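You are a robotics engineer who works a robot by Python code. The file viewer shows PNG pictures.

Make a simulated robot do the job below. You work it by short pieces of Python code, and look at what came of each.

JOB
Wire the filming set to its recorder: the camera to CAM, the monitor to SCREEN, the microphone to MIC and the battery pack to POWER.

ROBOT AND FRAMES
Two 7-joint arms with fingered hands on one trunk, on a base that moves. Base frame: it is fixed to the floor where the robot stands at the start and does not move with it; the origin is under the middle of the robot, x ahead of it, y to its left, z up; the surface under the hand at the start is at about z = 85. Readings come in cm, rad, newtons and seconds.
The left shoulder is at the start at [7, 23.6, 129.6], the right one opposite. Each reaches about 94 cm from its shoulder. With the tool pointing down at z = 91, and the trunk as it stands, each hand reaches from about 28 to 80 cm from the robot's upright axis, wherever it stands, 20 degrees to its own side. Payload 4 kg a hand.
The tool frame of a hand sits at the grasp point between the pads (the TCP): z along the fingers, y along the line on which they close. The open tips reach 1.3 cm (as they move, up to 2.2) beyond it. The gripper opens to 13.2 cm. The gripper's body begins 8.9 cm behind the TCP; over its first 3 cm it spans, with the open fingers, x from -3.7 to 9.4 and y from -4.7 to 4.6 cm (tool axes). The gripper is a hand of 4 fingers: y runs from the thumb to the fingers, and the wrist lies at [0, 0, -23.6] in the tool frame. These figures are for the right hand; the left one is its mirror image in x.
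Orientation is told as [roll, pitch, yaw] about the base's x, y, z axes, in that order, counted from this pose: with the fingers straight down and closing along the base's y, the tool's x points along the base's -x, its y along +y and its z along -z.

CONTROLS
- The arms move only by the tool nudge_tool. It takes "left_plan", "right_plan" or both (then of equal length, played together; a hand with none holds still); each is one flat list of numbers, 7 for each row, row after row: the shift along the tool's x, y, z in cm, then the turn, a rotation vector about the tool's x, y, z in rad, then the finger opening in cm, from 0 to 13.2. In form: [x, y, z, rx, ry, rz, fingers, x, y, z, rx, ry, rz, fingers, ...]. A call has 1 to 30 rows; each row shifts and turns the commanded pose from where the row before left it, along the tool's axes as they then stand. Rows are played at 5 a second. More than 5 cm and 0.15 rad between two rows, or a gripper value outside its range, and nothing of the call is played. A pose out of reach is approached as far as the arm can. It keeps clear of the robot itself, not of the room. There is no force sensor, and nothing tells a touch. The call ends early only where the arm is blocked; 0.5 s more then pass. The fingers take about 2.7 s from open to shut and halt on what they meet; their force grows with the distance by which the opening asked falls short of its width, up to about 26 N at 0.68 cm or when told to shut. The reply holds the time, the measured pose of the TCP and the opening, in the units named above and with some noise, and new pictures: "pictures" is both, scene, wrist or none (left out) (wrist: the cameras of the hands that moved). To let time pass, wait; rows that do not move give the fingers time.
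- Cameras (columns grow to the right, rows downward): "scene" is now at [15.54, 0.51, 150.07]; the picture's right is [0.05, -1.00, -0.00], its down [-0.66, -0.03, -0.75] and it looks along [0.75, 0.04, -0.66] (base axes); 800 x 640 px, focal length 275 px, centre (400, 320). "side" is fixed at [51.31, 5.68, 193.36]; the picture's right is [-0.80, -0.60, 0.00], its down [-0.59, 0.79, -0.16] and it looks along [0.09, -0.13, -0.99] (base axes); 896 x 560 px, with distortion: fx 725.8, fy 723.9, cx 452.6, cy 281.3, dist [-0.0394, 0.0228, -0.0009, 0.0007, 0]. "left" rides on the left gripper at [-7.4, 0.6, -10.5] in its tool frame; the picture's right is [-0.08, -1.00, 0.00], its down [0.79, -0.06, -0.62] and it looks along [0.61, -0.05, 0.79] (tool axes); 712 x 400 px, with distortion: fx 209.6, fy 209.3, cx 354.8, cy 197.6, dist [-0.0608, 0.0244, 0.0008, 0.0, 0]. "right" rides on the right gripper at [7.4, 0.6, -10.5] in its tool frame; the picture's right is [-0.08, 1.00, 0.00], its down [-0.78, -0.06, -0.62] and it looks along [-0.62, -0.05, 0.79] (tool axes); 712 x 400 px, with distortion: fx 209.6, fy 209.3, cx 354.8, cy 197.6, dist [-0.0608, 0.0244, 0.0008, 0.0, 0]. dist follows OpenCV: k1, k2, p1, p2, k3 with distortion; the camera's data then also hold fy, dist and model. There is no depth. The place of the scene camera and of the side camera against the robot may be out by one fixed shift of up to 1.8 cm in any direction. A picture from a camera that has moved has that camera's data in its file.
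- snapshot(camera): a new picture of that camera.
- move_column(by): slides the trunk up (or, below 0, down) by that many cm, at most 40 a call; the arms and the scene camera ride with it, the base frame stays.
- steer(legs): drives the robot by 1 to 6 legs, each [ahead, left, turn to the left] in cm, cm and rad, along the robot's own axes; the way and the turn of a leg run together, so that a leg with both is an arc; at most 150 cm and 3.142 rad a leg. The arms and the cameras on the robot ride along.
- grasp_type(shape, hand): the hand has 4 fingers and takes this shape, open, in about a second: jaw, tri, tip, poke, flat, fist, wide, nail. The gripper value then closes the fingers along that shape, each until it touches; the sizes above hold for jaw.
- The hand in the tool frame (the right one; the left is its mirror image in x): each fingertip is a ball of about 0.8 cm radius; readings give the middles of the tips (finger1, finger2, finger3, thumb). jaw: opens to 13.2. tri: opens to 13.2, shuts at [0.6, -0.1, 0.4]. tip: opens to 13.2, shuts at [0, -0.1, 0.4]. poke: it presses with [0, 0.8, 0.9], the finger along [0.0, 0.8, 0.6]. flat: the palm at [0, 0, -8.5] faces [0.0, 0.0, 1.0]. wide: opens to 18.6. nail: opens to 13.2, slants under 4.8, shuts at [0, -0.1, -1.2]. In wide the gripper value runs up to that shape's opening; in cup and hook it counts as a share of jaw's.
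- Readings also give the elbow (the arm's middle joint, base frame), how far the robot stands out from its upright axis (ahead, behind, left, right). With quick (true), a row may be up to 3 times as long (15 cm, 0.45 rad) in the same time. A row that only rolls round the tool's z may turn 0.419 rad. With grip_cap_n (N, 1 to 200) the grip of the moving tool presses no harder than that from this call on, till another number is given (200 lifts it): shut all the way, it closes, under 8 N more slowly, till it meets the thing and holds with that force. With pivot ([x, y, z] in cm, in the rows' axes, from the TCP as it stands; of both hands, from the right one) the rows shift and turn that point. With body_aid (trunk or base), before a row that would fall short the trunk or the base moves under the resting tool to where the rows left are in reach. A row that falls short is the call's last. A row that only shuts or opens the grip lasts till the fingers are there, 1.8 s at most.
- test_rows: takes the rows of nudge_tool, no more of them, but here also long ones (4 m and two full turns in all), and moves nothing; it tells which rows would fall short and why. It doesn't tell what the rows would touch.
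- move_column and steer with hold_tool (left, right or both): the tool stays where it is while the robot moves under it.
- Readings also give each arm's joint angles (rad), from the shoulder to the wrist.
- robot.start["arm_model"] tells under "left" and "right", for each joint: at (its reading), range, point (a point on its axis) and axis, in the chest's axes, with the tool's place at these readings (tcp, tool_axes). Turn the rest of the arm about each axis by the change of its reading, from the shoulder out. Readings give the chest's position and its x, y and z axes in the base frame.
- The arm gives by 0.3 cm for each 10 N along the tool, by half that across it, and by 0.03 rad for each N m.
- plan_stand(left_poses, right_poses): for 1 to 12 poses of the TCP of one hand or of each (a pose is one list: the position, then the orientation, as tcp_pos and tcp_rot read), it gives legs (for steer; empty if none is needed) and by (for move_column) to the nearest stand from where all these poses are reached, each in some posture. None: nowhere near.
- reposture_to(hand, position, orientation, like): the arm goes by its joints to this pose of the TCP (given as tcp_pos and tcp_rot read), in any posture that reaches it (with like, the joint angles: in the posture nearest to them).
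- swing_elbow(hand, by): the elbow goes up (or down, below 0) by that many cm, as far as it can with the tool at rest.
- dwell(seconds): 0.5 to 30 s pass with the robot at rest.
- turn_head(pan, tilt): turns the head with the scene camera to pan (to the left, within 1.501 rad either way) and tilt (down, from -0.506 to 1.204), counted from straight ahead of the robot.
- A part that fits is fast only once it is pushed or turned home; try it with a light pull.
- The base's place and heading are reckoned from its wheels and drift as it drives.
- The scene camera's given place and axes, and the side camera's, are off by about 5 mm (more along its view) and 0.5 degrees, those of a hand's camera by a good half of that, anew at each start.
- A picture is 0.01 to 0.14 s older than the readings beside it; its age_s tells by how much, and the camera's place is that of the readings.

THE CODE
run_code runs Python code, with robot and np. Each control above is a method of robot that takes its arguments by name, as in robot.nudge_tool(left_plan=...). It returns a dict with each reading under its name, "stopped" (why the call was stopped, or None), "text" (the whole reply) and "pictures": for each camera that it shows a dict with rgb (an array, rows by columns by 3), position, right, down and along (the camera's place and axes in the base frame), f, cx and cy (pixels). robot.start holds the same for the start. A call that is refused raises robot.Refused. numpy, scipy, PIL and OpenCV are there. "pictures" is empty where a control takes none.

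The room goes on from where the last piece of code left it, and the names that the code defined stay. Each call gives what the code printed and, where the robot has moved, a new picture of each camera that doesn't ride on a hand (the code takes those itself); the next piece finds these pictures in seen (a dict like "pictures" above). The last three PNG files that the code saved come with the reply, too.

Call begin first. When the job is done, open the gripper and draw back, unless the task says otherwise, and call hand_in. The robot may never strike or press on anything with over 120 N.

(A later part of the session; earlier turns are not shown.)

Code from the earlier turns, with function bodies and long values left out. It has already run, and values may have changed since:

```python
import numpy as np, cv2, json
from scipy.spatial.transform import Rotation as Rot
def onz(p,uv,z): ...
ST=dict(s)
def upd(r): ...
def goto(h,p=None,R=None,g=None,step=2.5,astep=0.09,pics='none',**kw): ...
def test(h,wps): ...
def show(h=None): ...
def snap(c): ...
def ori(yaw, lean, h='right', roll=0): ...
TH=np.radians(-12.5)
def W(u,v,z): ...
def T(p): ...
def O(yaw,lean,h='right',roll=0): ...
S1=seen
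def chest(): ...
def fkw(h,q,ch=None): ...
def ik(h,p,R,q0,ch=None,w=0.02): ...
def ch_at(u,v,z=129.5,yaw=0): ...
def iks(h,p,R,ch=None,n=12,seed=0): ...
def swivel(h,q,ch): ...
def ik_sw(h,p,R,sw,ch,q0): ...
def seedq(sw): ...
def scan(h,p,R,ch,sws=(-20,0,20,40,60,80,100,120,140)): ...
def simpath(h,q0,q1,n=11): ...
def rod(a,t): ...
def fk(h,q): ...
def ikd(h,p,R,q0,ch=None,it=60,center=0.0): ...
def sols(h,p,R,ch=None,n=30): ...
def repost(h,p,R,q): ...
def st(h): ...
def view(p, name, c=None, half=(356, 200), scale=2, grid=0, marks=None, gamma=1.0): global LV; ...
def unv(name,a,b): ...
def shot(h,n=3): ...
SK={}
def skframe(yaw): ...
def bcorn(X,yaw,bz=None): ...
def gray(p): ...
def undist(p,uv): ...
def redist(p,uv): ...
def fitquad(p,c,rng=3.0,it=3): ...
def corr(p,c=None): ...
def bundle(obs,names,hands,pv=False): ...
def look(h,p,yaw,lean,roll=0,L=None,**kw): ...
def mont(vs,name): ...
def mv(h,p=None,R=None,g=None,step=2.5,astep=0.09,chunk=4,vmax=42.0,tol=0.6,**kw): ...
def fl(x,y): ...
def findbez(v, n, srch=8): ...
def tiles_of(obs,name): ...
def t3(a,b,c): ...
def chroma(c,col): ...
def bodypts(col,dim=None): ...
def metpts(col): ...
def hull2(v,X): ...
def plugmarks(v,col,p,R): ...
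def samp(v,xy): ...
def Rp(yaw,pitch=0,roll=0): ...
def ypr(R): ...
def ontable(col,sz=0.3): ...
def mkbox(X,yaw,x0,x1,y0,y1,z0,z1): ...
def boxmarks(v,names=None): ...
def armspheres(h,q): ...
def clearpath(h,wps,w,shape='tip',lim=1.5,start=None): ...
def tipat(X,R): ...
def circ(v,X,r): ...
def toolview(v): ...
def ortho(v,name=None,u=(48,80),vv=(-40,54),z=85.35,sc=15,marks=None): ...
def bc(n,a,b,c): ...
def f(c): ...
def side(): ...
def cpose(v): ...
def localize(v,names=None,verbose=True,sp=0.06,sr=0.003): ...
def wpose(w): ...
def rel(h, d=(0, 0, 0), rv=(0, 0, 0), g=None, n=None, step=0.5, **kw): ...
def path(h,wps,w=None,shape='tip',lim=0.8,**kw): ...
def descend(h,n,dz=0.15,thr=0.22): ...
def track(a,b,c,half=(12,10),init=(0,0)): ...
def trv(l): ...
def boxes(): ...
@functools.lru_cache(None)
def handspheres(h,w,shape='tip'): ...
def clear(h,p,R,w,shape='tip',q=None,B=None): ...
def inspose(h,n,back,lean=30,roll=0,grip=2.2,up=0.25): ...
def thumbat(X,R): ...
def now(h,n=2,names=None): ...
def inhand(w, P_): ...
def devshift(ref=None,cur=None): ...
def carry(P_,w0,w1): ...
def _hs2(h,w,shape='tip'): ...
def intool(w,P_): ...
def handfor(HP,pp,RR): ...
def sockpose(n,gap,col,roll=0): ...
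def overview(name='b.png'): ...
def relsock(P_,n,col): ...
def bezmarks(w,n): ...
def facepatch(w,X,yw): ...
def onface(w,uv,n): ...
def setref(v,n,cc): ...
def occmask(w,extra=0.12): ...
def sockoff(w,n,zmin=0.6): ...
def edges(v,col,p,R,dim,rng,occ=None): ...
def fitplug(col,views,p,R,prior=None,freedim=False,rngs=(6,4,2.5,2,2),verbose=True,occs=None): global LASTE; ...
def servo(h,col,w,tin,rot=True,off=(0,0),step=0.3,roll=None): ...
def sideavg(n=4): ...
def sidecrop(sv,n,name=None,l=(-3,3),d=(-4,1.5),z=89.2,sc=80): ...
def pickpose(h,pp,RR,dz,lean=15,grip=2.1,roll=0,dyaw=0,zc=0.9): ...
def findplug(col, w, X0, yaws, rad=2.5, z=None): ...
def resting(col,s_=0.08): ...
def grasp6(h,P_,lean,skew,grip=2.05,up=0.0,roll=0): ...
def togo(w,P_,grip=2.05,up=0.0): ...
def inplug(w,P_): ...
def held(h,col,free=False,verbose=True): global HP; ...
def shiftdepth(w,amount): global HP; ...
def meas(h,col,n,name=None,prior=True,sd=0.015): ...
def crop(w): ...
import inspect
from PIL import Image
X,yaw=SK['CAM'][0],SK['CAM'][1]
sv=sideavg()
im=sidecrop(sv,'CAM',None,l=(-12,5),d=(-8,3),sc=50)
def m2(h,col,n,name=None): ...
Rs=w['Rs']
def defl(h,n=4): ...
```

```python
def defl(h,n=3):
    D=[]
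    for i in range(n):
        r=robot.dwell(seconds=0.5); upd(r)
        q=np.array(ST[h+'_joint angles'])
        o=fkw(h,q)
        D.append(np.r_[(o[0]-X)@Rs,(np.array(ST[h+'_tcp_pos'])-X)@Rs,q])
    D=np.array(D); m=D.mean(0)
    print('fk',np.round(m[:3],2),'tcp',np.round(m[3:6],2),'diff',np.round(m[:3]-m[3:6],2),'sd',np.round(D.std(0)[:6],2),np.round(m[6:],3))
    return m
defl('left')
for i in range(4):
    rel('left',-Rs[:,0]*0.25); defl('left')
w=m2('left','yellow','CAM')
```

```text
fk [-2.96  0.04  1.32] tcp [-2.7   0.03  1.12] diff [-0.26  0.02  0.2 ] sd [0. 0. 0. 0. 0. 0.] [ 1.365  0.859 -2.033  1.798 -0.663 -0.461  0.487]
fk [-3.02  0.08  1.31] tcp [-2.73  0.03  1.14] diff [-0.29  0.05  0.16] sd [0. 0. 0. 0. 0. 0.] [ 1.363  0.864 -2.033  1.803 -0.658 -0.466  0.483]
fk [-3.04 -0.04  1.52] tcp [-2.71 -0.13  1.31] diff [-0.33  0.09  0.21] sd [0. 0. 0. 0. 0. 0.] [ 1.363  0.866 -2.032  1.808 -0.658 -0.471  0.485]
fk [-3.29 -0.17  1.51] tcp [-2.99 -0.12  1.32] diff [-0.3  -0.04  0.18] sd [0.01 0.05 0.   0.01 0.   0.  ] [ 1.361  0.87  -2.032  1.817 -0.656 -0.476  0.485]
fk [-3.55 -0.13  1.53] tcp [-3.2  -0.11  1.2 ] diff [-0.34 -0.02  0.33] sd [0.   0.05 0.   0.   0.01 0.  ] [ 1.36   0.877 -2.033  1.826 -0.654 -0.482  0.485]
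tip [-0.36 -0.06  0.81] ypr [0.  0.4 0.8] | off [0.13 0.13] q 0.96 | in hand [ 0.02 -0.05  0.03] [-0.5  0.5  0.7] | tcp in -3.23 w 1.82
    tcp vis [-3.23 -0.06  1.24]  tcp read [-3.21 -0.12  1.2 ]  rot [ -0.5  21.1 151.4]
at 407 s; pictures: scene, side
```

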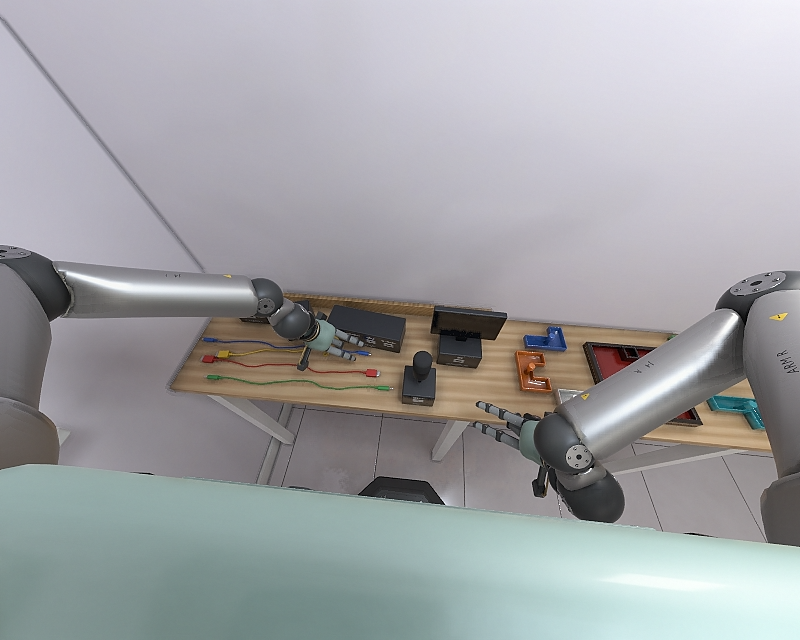

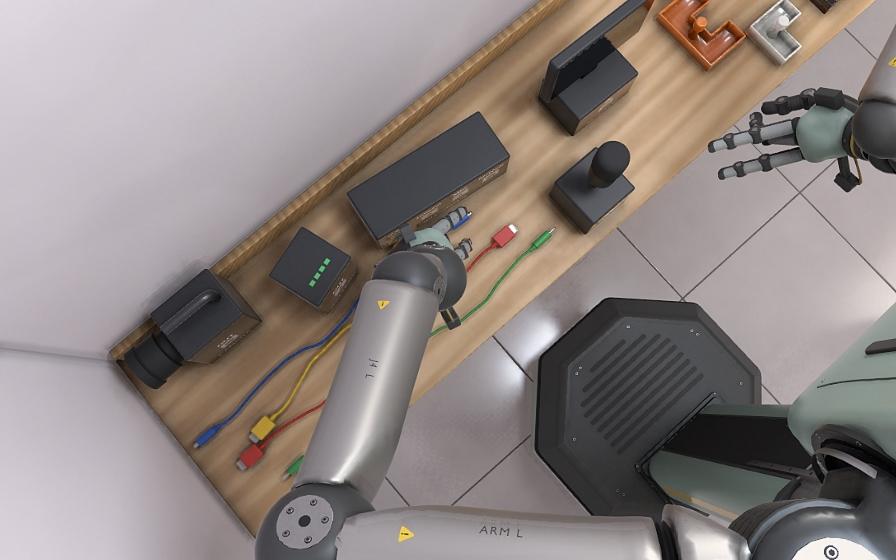

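```python
d=w['d']
rel('left',Rs@np.array([0,-d[1],-0.1-d[2]])); w=m2('left','yellow','CAM')
d=w['d']
rel('left',Rs@np.array([0.3-d[0],-d[1],-0.12-d[2]])); w=m2('left','yellow','CAM')
rel('left',Rs@np.array([0.3,0,0])); w=m2('left','yellow','CAM')
for dy in (0.2,0.15,-0.35,-0.2,-0.15,0.35):
    rel('left',Rs[:,1]*dy); print('dy',dy); w=m2('left','yellow','CAM')
    if w['d'][0]>0.55: break
```

```text
tip [-0.42 -0.01 -0.01] ypr [-1.  -0.1 -0. ] | off [-0.01  0.12] q 0.98 | in hand [ 0.01 -0.06  0.02] [-1.5  0.1 -0.1] | tcp in -3.28 w 1.82
    tcp vis [-3.28 -0.12  0.42]  tcp read [-3.37 -0.04  0.29]  rot [ -0.5  21.2 151.4]
tip [ 0.25 -0.04 -0.14] ypr [-0.5  1.3  0.7] | off [0.03 0.05] q 0.97 | in hand [ 0.02 -0.06  0.05] [-0.9  1.5  0.6] | tcp in -2.63 w 1.82
    tcp vis [-2.63 -0.12  0.19]  tcp read [-2.6  -0.09  0.33]  rot [ -0.5  21.2 151.4]
tip [ 0.38 -0.05 -0.17] ypr [-0.4  0.9  0.9] | off [0.29 0.17] q 0.97 | in hand [ 0.01 -0.06  0.03] [-0.9  1.1  0.8] | tcp in -2.49 w 1.82
    tcp vis [-2.49  0.12  0.29]  tcp read [-2.46 -0.03  0.24]  rot [ -0.5  21.  151.4]
dy 0.2
tip [ 0.41 -0.03 -0.18] ypr [-1.6  0.7  1. ] | off [0.16 0.08] q 0.97 | in hand [ 0.01 -0.1   0.04] [-1.8  1.1  1. ] | tcp in -2.45 w 1.86
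    tcp vis [-2.45  0.09  0.2 ]  tcp read [-2.48 -0.    0.25]  rot [ -0.4  21.  151.3]
dy 0.15
tip [ 0.3   0.   -0.11] ypr [-1.7  0.5  1.2] | off [0.09 0.01] q 0.97 | in hand [ 0.01 -0.12  0.03] [-1.8  0.9  1.3] | tcp in -2.56 w 1.85
    tcp vis [-2.56  0.06  0.2 ]  tcp read [-2.49  0.05  0.27]  rot [ -0.3  21.  151.3]
dy -0.35
tip [ 0.43 -0.04 -0.2 ] ypr [-0.7  0.6  1. ] | off [0.15 0.1 ] q 0.96 | in hand [ 0.01 -0.07  0.03] [-1.1  0.9  0.9] | tcp in -2.43 w 1.84
    tcp vis [-2.43  0.01  0.2 ]  tcp read [-2.5   0.08  0.2 ]  rot [ -0.5  20.9 151.5]
dy -0.2
tip [ 0.5  -0.05 -0.23] ypr [1.  0.4 1. ] | off [0.05 0.15] q 0.97 | in hand [ 0.02 -0.01  0.03] [0.5 0.7 0.9] | tcp in -2.37 w 1.84
    tcp vis [-2.37 -0.18  0.23]  tcp read [-2.48 -0.1   0.17]  rot [ -0.6  21.  151.5]
dy -0.15
tip [ 0.49 -0.06 -0.22] ypr [1.6 0.9 0.8] | off [0.06 0.19] q 0.97 | in hand [0.02 0.01 0.04] [0.9 1.2 0.6] | tcp in -2.39 w 1.84
    tcp vis [-2.39 -0.22  0.26]  tcp read [-2.53 -0.17  0.17]  rot [ -0.7  21.  151.7]
dy 0.35
tip [ 0.54 -0.06 -0.25] ypr [-0.1  1.   0.9] | off [0.12 0.17] q 0.97 | in hand [ 0.02 -0.05  0.04] [-0.6  1.3  0.8] | tcp in -2.33 w 1.84
    tcp vis [-2.33 -0.07  0.2 ]  tcp read [-2.44  0.    0.21]  rot [ -0.4  21.  151.4]
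at 416 s; pictures: scene, side
```

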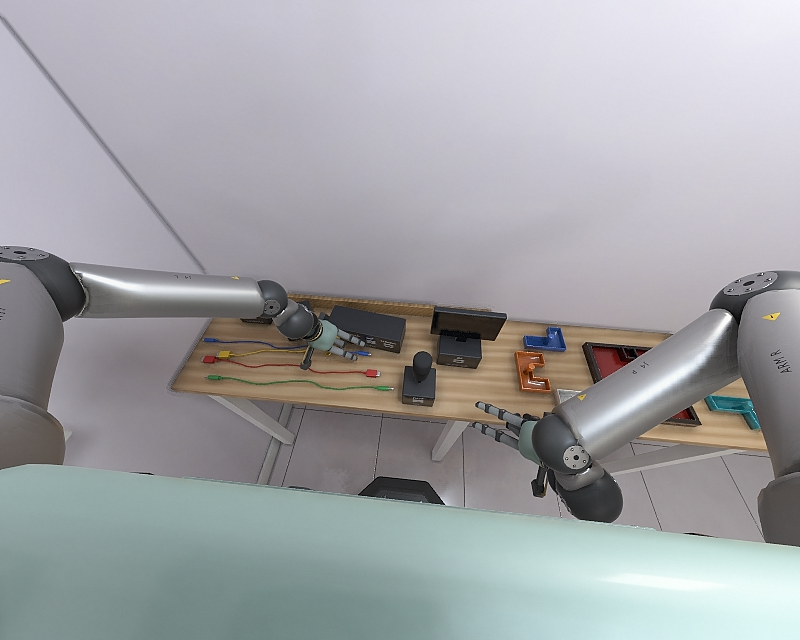

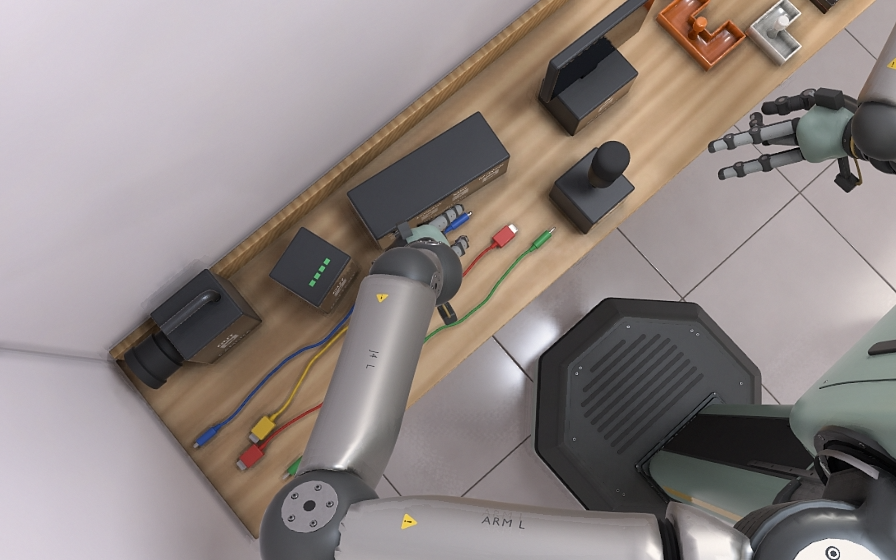

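```python
for i in range(3):
    rel('left',Rs[:,0]*0.22); w=m2('left','yellow','CAM','a0.png')
    if w['d'][0]>0.75: break
devshift()
```

```text
tip [ 0.64 -0.06 -0.27] ypr [-0.5  2.1  0.7] | off [0.12 0.23] q 0.97 | in hand [ 0.03 -0.06  0.06] [-0.7  2.5  0.6] | tcp in -2.24 w 1.84
    tcp vis [-2.24 -0.03  0.21]  tcp read [-2.35  0.04  0.19]  rot [ -0.5  20.9 151.2]
tip [ 0.61 -0.06 -0.24] ypr [-0.   2.4 -0.2] | off [0.18 0.16] q 0.97 | in hand [ 0.03 -0.05  0.06] [-0.4  2.9 -0.3] | tcp in -2.26 w 1.84
    tcp vis [-2.26  0.    0.18]  tcp read [-2.3  -0.02  0.29]  rot [ -0.5  20.7 151.2]
tip [ 0.89 -0.07 -0.38] ypr [-0.1  3.3  0.2] | off [0.24 0.25] q 0.97 | in hand [ 0.04 -0.05  0.08] [-0.4  3.8  0.1] | tcp in -2.00 w 1.84
    tcp vis [-2.    0.05  0.09]  tcp read [-2.17  0.02  0.02]  rot [ -0.5  20.8 151.3]
{'recL': [-0.16, -0.38], 'recR': [0.16, 0.11], 'bat': [-0.0, -0.0], 'batF': [0.0, 0.0], 'cam': [0.0, -0.0], 'mon': [0.0, -0.0], 'monL': [-0.0, 0.0], 'mic': [-0.01, 0.0], 'micF': [0.03, 0.02]}
at 420 s; pictures: scene, side, a0.png
```

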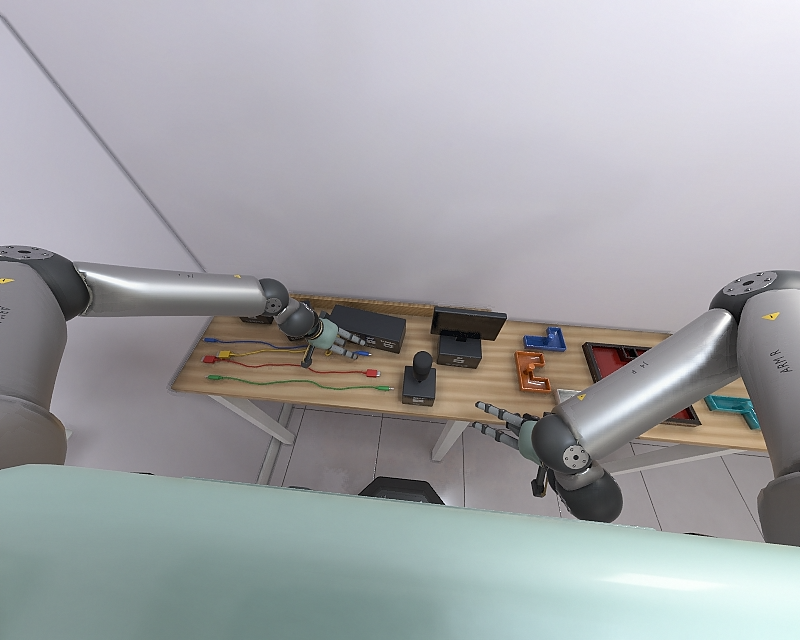

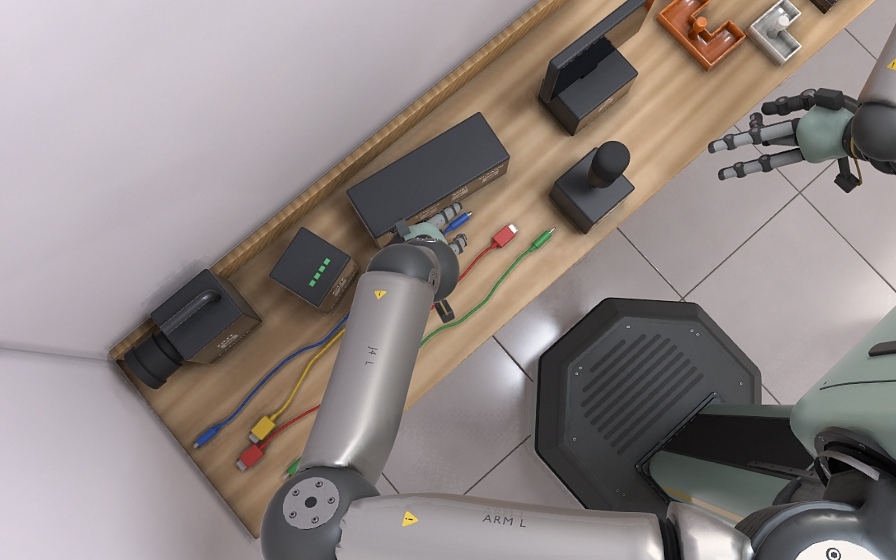

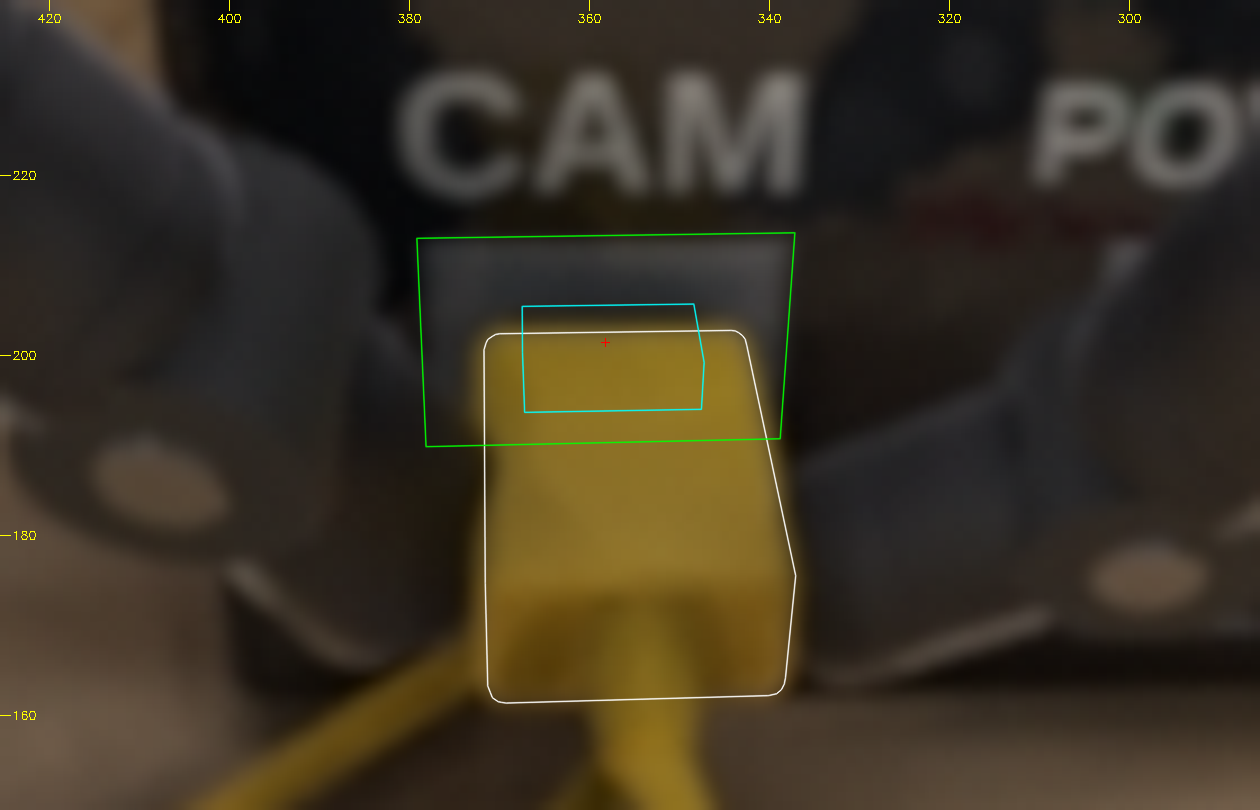

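```python
rel('left',-Rs[:,0]*2.2); w=m2('left','yellow','CAM','a0.png')
devshift()
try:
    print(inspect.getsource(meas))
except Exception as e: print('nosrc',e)
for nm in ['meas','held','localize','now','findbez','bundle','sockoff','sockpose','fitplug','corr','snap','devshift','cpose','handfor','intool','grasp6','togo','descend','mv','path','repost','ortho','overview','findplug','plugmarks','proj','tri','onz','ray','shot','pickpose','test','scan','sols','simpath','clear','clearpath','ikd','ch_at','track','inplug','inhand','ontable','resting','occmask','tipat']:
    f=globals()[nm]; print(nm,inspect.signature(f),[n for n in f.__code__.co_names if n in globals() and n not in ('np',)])
```

```text
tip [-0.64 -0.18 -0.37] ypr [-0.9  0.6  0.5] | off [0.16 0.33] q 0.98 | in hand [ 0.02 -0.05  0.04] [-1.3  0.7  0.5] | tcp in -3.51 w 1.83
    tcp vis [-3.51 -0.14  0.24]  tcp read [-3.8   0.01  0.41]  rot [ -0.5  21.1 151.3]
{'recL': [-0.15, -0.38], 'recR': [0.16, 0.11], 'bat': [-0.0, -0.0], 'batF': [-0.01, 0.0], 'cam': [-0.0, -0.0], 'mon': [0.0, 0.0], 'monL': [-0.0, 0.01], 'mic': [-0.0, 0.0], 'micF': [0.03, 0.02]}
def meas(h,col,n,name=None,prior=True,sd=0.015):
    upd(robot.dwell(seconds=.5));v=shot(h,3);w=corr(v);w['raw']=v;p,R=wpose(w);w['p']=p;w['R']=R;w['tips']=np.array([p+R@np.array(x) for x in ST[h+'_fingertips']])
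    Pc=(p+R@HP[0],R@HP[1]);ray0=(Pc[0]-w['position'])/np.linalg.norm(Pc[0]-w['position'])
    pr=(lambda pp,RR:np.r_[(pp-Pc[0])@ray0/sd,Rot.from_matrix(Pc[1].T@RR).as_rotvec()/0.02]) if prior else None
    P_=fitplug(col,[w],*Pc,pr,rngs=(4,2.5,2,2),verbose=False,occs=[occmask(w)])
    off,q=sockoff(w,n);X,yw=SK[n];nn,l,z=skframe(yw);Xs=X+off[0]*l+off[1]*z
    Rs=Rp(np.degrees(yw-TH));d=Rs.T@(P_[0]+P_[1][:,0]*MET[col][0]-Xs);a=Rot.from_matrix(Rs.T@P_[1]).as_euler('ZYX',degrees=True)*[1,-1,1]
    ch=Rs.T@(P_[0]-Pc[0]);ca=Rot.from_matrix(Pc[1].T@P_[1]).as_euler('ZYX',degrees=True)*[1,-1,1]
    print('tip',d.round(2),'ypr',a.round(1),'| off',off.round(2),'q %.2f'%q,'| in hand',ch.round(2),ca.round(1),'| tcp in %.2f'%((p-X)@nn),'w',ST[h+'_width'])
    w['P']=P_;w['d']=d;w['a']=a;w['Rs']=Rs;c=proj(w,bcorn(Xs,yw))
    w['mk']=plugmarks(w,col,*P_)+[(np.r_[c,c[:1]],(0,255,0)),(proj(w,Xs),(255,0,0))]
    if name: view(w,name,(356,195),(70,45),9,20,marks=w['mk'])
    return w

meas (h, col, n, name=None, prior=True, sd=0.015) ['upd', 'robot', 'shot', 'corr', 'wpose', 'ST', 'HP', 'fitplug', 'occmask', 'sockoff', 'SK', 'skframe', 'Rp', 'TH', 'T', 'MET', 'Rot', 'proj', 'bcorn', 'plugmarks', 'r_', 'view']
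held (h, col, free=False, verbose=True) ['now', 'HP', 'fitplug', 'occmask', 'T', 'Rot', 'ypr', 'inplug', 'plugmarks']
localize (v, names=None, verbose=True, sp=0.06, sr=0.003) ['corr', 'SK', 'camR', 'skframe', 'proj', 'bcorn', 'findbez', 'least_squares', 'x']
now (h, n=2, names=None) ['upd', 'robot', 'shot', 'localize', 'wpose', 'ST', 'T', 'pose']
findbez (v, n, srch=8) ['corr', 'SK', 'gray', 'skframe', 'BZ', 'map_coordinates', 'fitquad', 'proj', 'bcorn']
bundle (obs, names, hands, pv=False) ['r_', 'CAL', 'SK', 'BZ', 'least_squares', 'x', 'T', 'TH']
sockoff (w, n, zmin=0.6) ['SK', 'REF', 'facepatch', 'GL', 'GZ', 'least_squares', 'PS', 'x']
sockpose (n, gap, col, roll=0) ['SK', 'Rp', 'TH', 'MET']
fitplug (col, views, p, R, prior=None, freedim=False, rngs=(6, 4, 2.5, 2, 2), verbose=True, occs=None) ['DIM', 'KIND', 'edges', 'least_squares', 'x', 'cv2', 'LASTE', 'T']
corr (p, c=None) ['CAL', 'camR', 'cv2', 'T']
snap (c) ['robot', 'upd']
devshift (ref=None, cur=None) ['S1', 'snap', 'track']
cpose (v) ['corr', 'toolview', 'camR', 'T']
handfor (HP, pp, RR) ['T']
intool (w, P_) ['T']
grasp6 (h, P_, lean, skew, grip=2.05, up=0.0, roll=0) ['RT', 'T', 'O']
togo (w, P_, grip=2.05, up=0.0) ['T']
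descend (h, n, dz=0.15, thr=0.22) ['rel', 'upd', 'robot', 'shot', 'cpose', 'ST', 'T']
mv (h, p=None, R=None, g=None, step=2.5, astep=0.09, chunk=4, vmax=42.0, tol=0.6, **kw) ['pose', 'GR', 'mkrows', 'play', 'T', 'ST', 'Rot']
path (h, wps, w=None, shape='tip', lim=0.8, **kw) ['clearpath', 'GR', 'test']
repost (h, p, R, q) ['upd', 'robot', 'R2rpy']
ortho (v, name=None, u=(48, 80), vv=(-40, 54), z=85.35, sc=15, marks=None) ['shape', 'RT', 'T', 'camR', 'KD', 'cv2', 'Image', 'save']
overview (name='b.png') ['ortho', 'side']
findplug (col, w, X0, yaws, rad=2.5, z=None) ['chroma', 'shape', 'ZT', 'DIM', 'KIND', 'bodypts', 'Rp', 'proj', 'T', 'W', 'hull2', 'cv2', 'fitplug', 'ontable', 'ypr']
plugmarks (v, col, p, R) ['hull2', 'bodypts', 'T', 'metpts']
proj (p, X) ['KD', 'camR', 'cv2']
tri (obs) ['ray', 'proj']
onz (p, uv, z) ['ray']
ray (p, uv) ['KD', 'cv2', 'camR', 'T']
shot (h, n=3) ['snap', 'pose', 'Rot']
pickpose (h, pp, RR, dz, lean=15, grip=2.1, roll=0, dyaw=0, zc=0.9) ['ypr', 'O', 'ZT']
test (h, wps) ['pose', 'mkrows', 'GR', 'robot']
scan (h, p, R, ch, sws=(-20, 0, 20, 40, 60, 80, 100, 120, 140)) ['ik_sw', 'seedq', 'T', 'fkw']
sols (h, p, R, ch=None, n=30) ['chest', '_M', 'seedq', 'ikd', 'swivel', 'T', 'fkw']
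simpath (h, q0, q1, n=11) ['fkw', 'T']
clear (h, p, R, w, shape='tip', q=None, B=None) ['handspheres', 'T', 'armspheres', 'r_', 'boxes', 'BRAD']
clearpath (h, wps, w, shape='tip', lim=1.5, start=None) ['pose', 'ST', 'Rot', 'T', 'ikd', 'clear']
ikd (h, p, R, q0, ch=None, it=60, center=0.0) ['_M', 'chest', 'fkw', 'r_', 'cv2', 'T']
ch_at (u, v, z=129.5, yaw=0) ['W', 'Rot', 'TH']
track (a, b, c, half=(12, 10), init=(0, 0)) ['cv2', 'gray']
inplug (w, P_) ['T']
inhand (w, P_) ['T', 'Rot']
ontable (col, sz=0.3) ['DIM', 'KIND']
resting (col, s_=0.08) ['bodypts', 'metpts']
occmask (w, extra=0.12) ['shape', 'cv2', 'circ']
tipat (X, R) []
at 422 s; pictures: scene, side, a0.png
```

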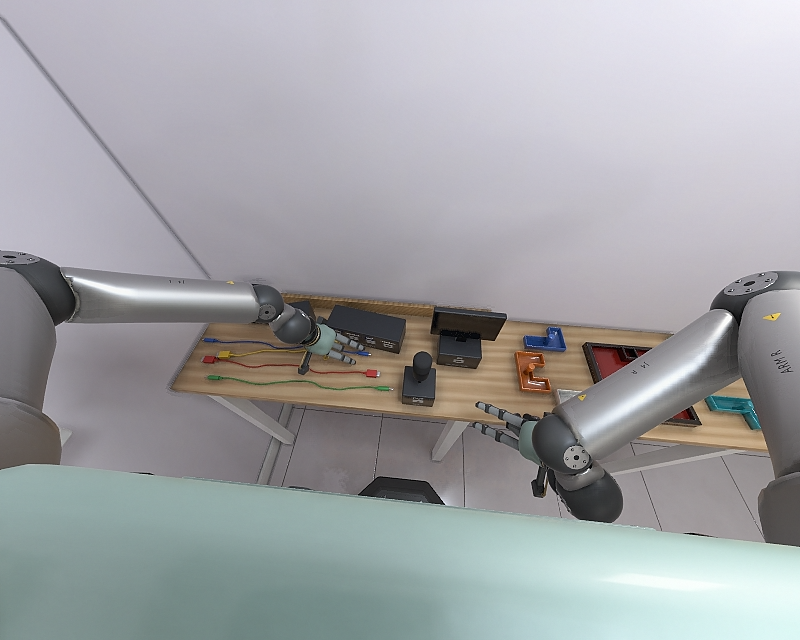

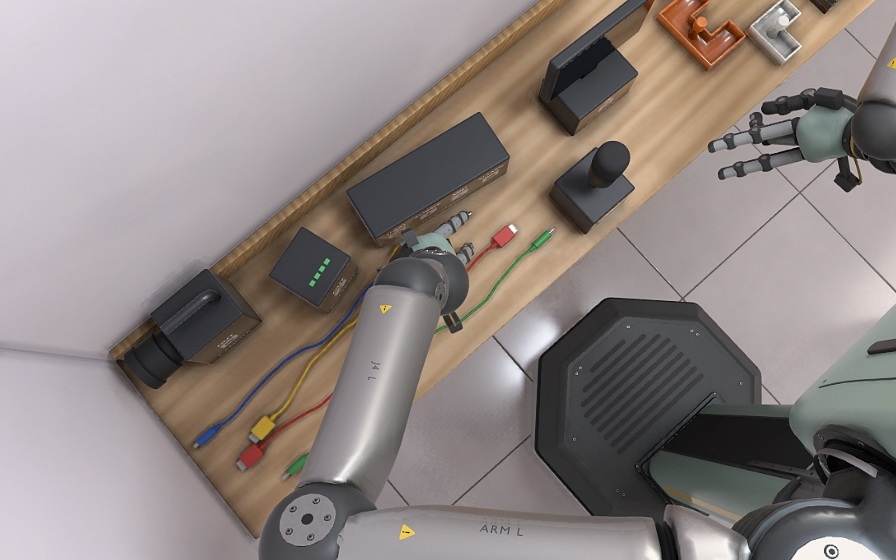

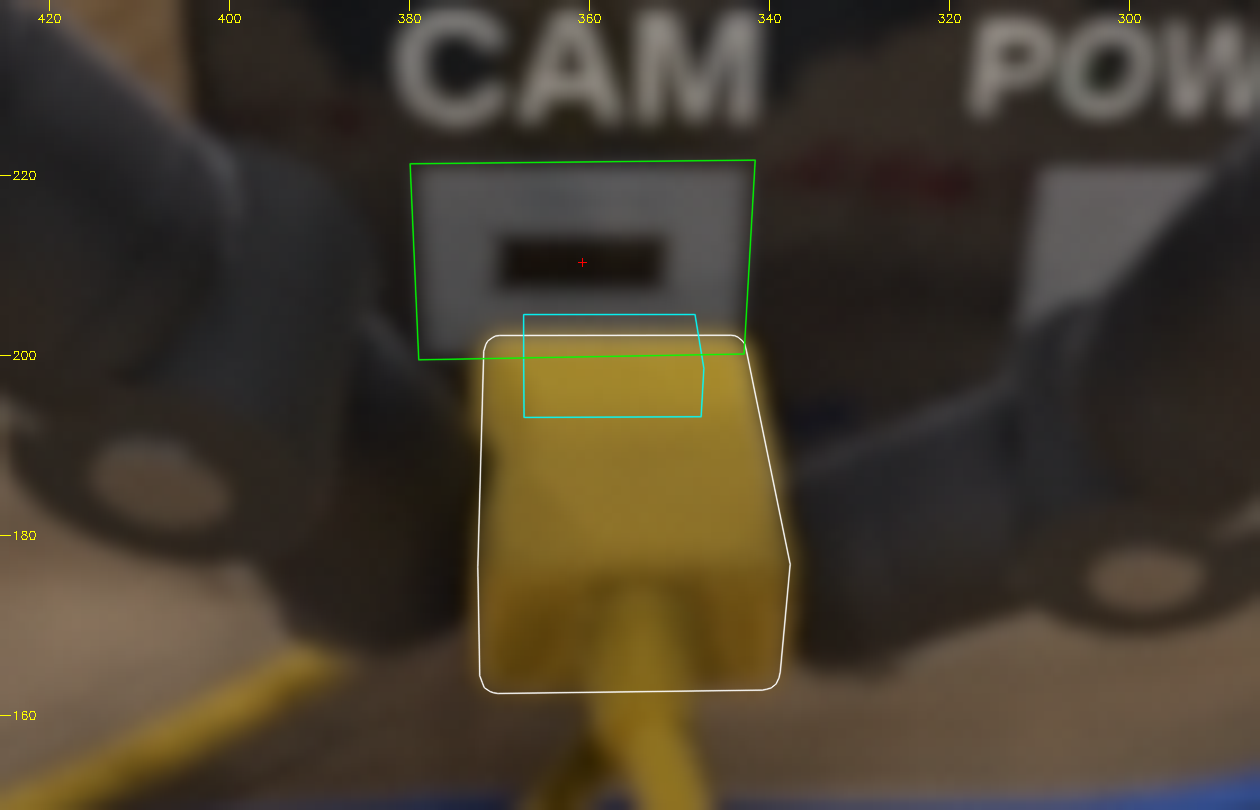

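```python
DEV={'rec':(['CAM','POWER','MIC','SCREEN'],[(350,195),(478,113)],92.5),'bat':(['BAT'],[(303,229),(272,275)],94.2),'mon':(['MON'],[(636,72),(548,64)],93),'mic':(['MICD'],[(612,143),(633,189)],92.1)}
SK0={k:(v[0].copy(),v[1]) for k,v in SK.items()}
def devupd(dev,cur=None):
    cur=cur or sideavg();ref=S1['side'];names,pts,z=DEV[dev]
    A=np.array([onz(ref,c,z) for c in pts])[:,:2];B=np.array([onz(ref,np.array(c)+track(ref,cur,c,(7,7)),z) for c in pts])[:,:2]
    a,b=A[1]-A[0],B[1]-B[0];th=np.arctan2(a[0]*b[1]-a[1]*b[0],a@b);Q=Rot.from_rotvec([0,0,th]).as_matrix()[:2,:2]
    for n in names:
        X_=SK0[n][0].copy();X_[:2]=B.mean(0)+Q@(X_[:2]-A.mean(0));SK[n]=(X_,SK0[n][1]+th);print(n,T(X_).round(2),'%.1f'%np.degrees(SK[n][1]-TH),'moved',T(X_-SK0[n][0]).round(2))
devupd('rec')
X=SK['CAM'][0]
w=m2('left','yellow','CAM');Rs=w['Rs']
sv=sideavg()
im=Image.fromarray(sv['rgb'][200:280,380:490]).resize((1320,960),Image.BICUBIC);im.save('a0.png')
```

```text
Traceback (most recent call last):
  File "code88", line 9, in <module>
    devupd('rec')
    ~~~~~~^^^^^^^
  File "code88", line 6, in devupd
    a,b=A[1]-A[0],B[1]-B[0];th=np.arctan2(a[0]*b[1]-a[1]*b[0],a@b);Q=Rot.from_rotvec([0,0,th]).as_matrix()[:2,:2]
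                                               ~^^^
IndexError: index 1 is out of bounds for axis 0 with size 1
at 422 s; pictures: none, as the robot has not moved
```

```python
def devupd(dev,cur=None):
    cur=cur or sideavg();ref=S1['side'];names,pts,z=DEV[dev]
    A=np.array([np.ravel(onz(ref,c,z)) for c in pts])[:,:2];B=np.array([np.ravel(onz(ref,np.array(c)+track(ref,cur,c,(7,7)),z)) for c in pts])[:,:2]
    a,b=A[1]-A[0],B[1]-B[0];th=np.arctan2(a[0]*b[1]-a[1]*b[0],a@b);Q=Rot.from_rotvec([0,0,th]).as_matrix()[:2,:2]
    for n in names:
        X_=SK0[n][0].copy();X_[:2]=B.mean(0)+Q@(X_[:2]-A.mean(0));SK[n]=(X_,SK0[n][1]+th);print(n,T(X_).round(2),'%.1f'%np.degrees(SK[n][1]-TH),'moved',T(X_-SK0[n][0]).round(2))
devupd('rec')
X=SK['CAM'][0]
w=m2('left','yellow','CAM');Rs=w['Rs']
sv=sideavg()
im=Image.fromarray(sv['rgb'][200:280,380:490]).resize((1320,960),Image.BICUBIC);im.save('a0.png')
```

```text
CAM [72.06  7.07 89.01] -9.1 moved [0.34 0.1  0.  ]
POWER [71.28  1.78 88.99] -9.2 moved [0.2  0.12 0.  ]
MIC [70.51 -3.54 88.96] -9.0 moved [0.06 0.14 0.  ]
SCREEN [69.71 -8.86 88.94] -8.7 moved [-0.09  0.16  0.  ]
tip [-0.94 -0.19 -0.2 ] ypr [0.6 0.7 0.6] | off [0.01 0.16] q 0.99 | in hand [ 0.02 -0.05  0.04] [-1.4  0.8  0.5] | tcp in -3.81 w 1.83
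    tcp vis [-3.81 -0.38  0.24]  tcp read [-4.11 -0.24  0.41]  rot [ -0.5  21.1 151.3]
at 422 s; pictures: scene, side, a0.png
```

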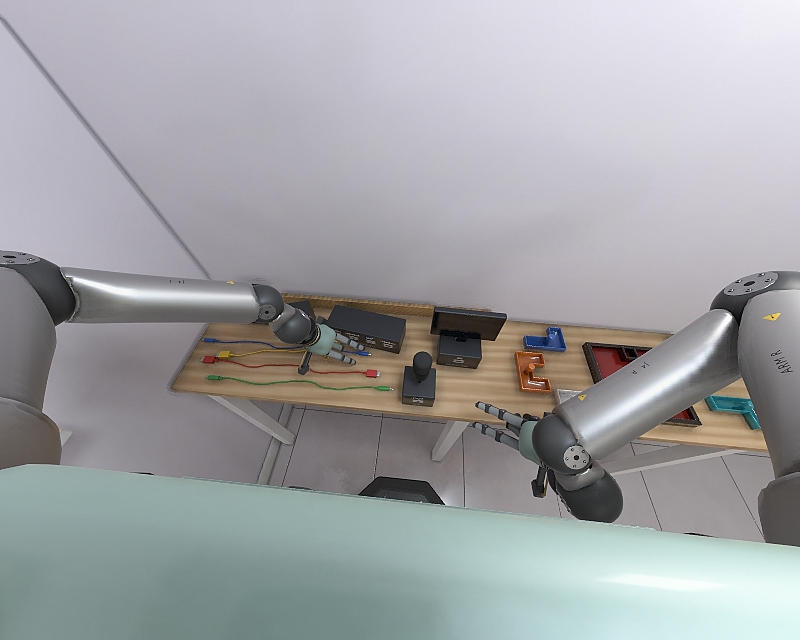

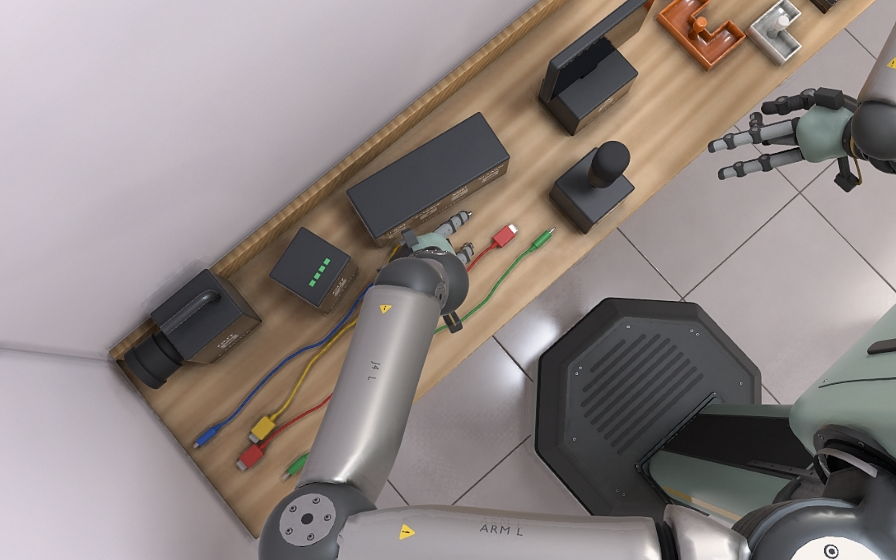

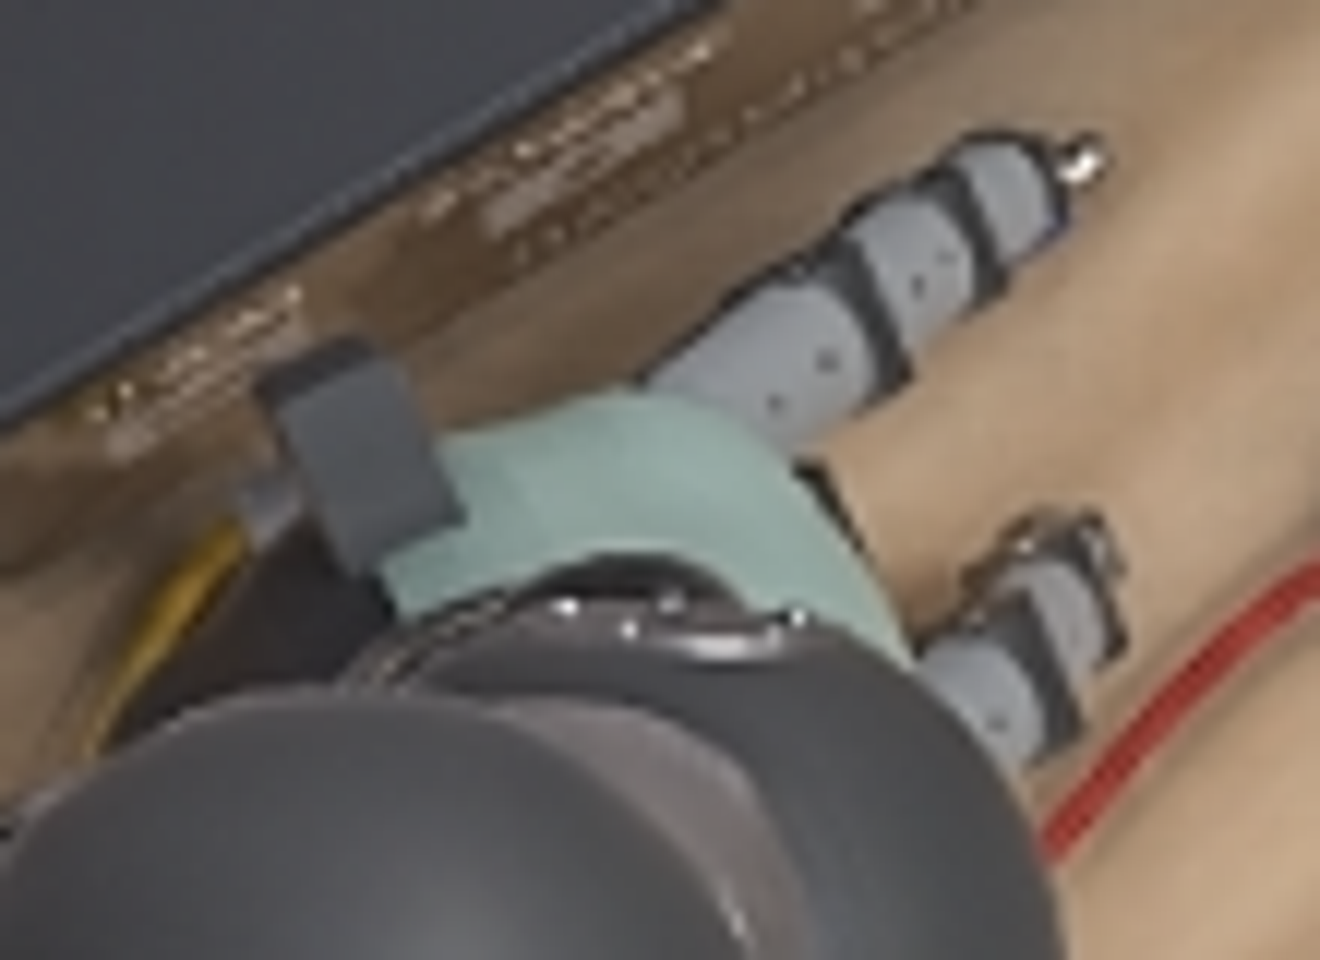

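```python
from scipy.ndimage import map_coordinates
from scipy.optimize import least_squares
def mktpl(sv,poly):
    m=np.zeros(sv['rgb'].shape[:2],np.uint8);cv2.fillPoly(m,[np.round(np.array(poly)).astype(np.int32)],1);yy,xx=np.where(m)
    g=cv2.GaussianBlur(sv['rgb'].astype(np.float32),(0,0),.6)
    return dict(xx=xx,yy=yy,val=g[yy,xx],c=np.array([xx.mean(),yy.mean()]),ref=sv)
def tplfind(tp,cur,srch=14):
    g=cv2.GaussianBlur(cur['rgb'].astype(np.float32),(0,0),.6);xx,yy=tp['xx'],tp['yy']
    best=min(((np.abs(g[yy+j,xx+i]-tp['val']).mean(),i,j) for i in range(-srch,srch+1) for j in range(-srch,srch+1)))
    x0,y0=xx.min()-20,yy.min()-20;sub=g[y0:yy.max()+21,x0:xx.max()+21]
    f=lambda x:np.concatenate([map_coordinates(sub[...,k],[yy-y0+x[1],xx-x0+x[0]],order=3)-tp['val'][:,k] for k in range(3)])
    r=least_squares(f,[best[1]+.01,best[2]+.01],loss='soft_l1',f_scale=8,diff_step=None)
    return r.x
poly=np.array([(700,340),(780,260),(850,215),(960,145),(1030,150),(1045,215),(985,280),(900,375),(810,425),(760,400)])/12+[380,200]-.5
TP=mktpl(sv,poly)
def sided(z=92.0):
    cur=sideavg(2);d=tplfind(TP,cur);a=np.ravel(onz(cur,TP['c']+d,z))-np.ravel(onz(cur,TP['c'],z));return (a@Rs)[:2]
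print(sided())
def m3(name=None):
    import io,contextlib
    with contextlib.redirect_stdout(io.StringIO()): w=meas('left','yellow','CAM',name)
    s=sided();d=w['d'];tin=SD0+s[0];zc=d[2]+(d[0]-tin)*0.58
    print('side in %.2f y %.2f | tip in %.2f y %.2f z(corr) %.2f'%(tin,s[1],d[0],d[1],zc),'ypr',w['a'].round(1),'w',ST['left_width']);w['tin']=tin;w['zc']=zc
    return w
SD0=-1.2
w=m3()
rel('left',Rs@np.array([0.7,-w['d'][1],0.8-w['zc']]));w=m3()
for i in range(4):
    rel('left',Rs[:,0]*0.2);w=m3()
```

```text
[-0.  0.]
side in -1.20 y -0.00 | tip in -0.94 y -0.20 z(corr) -0.06 ypr [0.7 0.7 0.6] w 1.83
side in -0.36 y 0.21 | tip in -0.46 y 0.12 z(corr) 0.56 ypr [ 1.3 -0.1  0.7] w 1.83
side in -0.19 y 0.21 | tip in -0.35 y 0.12 z(corr) 0.57 ypr [0.8 0.2 0.8] w 1.83
side in 0.04 y 0.17 | tip in -0.08 y 0.07 z(corr) 0.61 ypr [0.8 0.9 0.7] w 1.83
side in 0.21 y 0.15 | tip in 0.16 y 0.05 z(corr) 0.62 ypr [0.9 1.4 0.5] w 1.83
side in 0.24 y 0.20 | tip in 0.09 y 0.08 z(corr) 0.60 ypr [0.5 1.4 0.8] w 1.83
at 428 s; pictures: scene, side
```

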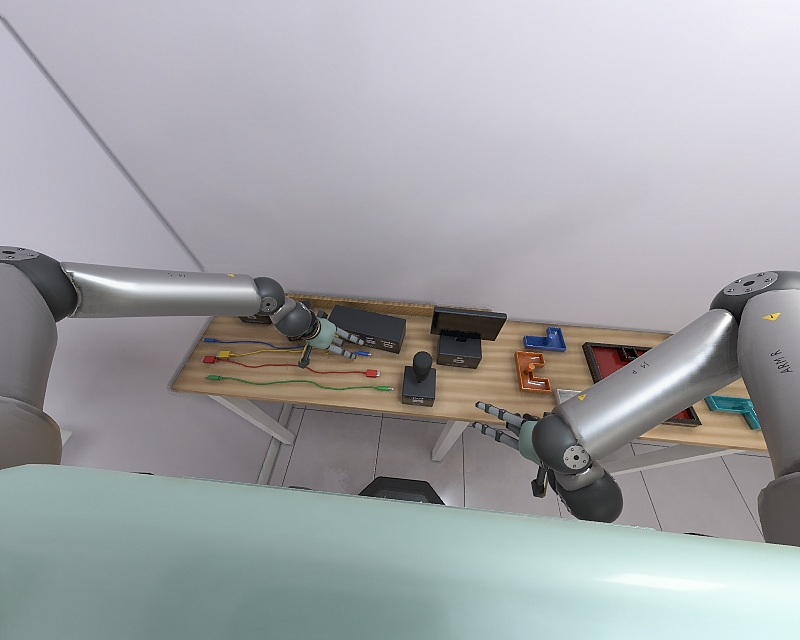

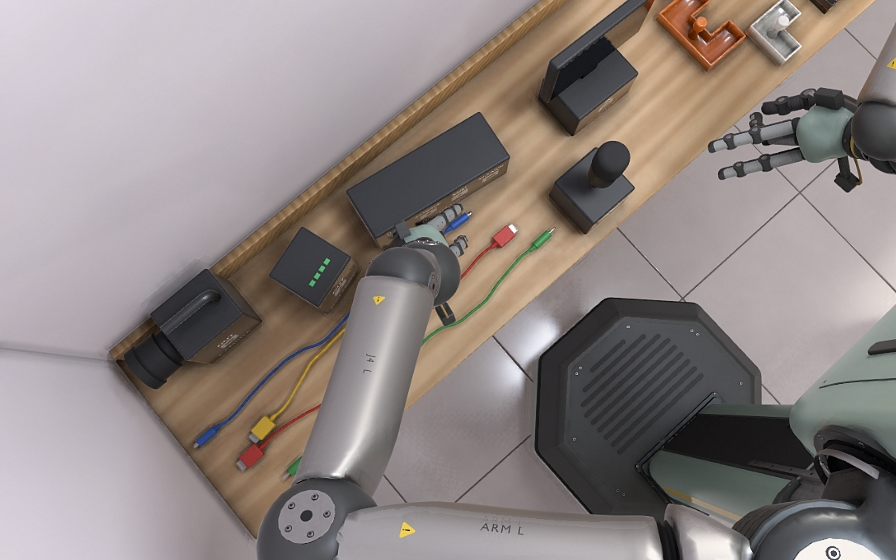

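```python
import io,contextlib
Z0=0.41
def m3(name=None,pr=True):
    with contextlib.redirect_stdout(io.StringIO()): w=meas('left','yellow','CAM',name)
    s=sided();d=w['d'];dz=(np.array(ST['left_tcp_pos'])-X)[2]-Z0;tin=SD0+s[0]-0.22*dz;zc=d[2]+(d[0]-tin)*0.58
    if pr: print('  in %.2f | cam in %.2f y %.2f z %.2f'%(tin,d[0],d[1],zc),'ypr',w['a'].round(1),'w',ST['left_width'])
    w['tin']=tin;w['zc']=zc
    return w
def peck(y,z,push=0.5,back=0.85):
    rel('left',-Rs[:,0]*back);w=m3(pr=False)
    for k in range(3):
        e=np.array([-0.3-w['tin'],y-w['d'][1],z-w['zc']])
        if k and np.abs(e[1:]).max()<0.05: break
        rel('left',Rs@e);w=m3(pr=False)
    print('y %.2f z %.2f in %.2f p %.1f ->'%(w['d'][1],w['zc'],w['tin'],w['a'][1]),end='')
    rel('left',Rs[:,0]*(push-w['tin']),step=0.2);return m3()
for z in (0.45,0.3,0.15,0.0,-0.15,-0.3,-0.45,-0.6):
    w=peck(0,z)
    if w['tin']>0.42: break
devshift()
```

```text
y 0.03 z 0.45 in -0.24 p -0.3 ->  in 0.12 | cam in 0.15 y 0.02 z 0.40 ypr [0.4 1.2 0.6] w 1.83
y 0.02 z 0.26 in -0.31 p 0.6 ->  in 0.13 | cam in 0.13 y -0.08 z 0.17 ypr [0.1 1.  0.4] w 1.83
y -0.04 z 0.14 in -0.38 p 0.5 ->  in 0.33 | cam in 0.28 y -0.05 z -0.13 ypr [ 0.7 -2.4  0.5] w 1.83
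y 0.00 z -0.01 in -0.27 p 0.7 ->  in 0.34 | cam in 0.30 y -0.03 z -0.15 ypr [ 0.8 -0.4  0.8] w 1.83
y 0.03 z -0.03 in -0.33 p 0.8 ->  in 0.26 | cam in 0.30 y 0.02 z -0.11 ypr [0.4 0.8 0.9] w 1.83
y -0.09 z -0.25 in -0.28 p 0.7 ->  in 0.26 | cam in 0.29 y -0.04 z -0.15 ypr [0.6 3.4 0.8] w 1.83
y 0.00 z -0.40 in -0.31 p 0.7 ->  in 0.16 | cam in 0.02 y 0.05 z -0.47 ypr [0.2 1.  1.2] w 1.83
y 0.06 z -0.66 in -0.27 p 0.6 ->  in 0.10 | cam in 0.03 y -0.03 z -0.64 ypr [0.1 1.4 1.1] w 1.83
{'recL': [-0.16, -0.39], 'recR': [0.17, 0.12], 'bat': [-0.0, -0.0], 'batF': [-0.0, -0.0], 'cam': [0.0, -0.0], 'mon': [0.0, 0.0], 'monL': [-0.0, 0.0], 'mic': [-0.01, 0.0], 'micF': [0.02, 0.02]}
at 468 s; pictures: scene, side
```

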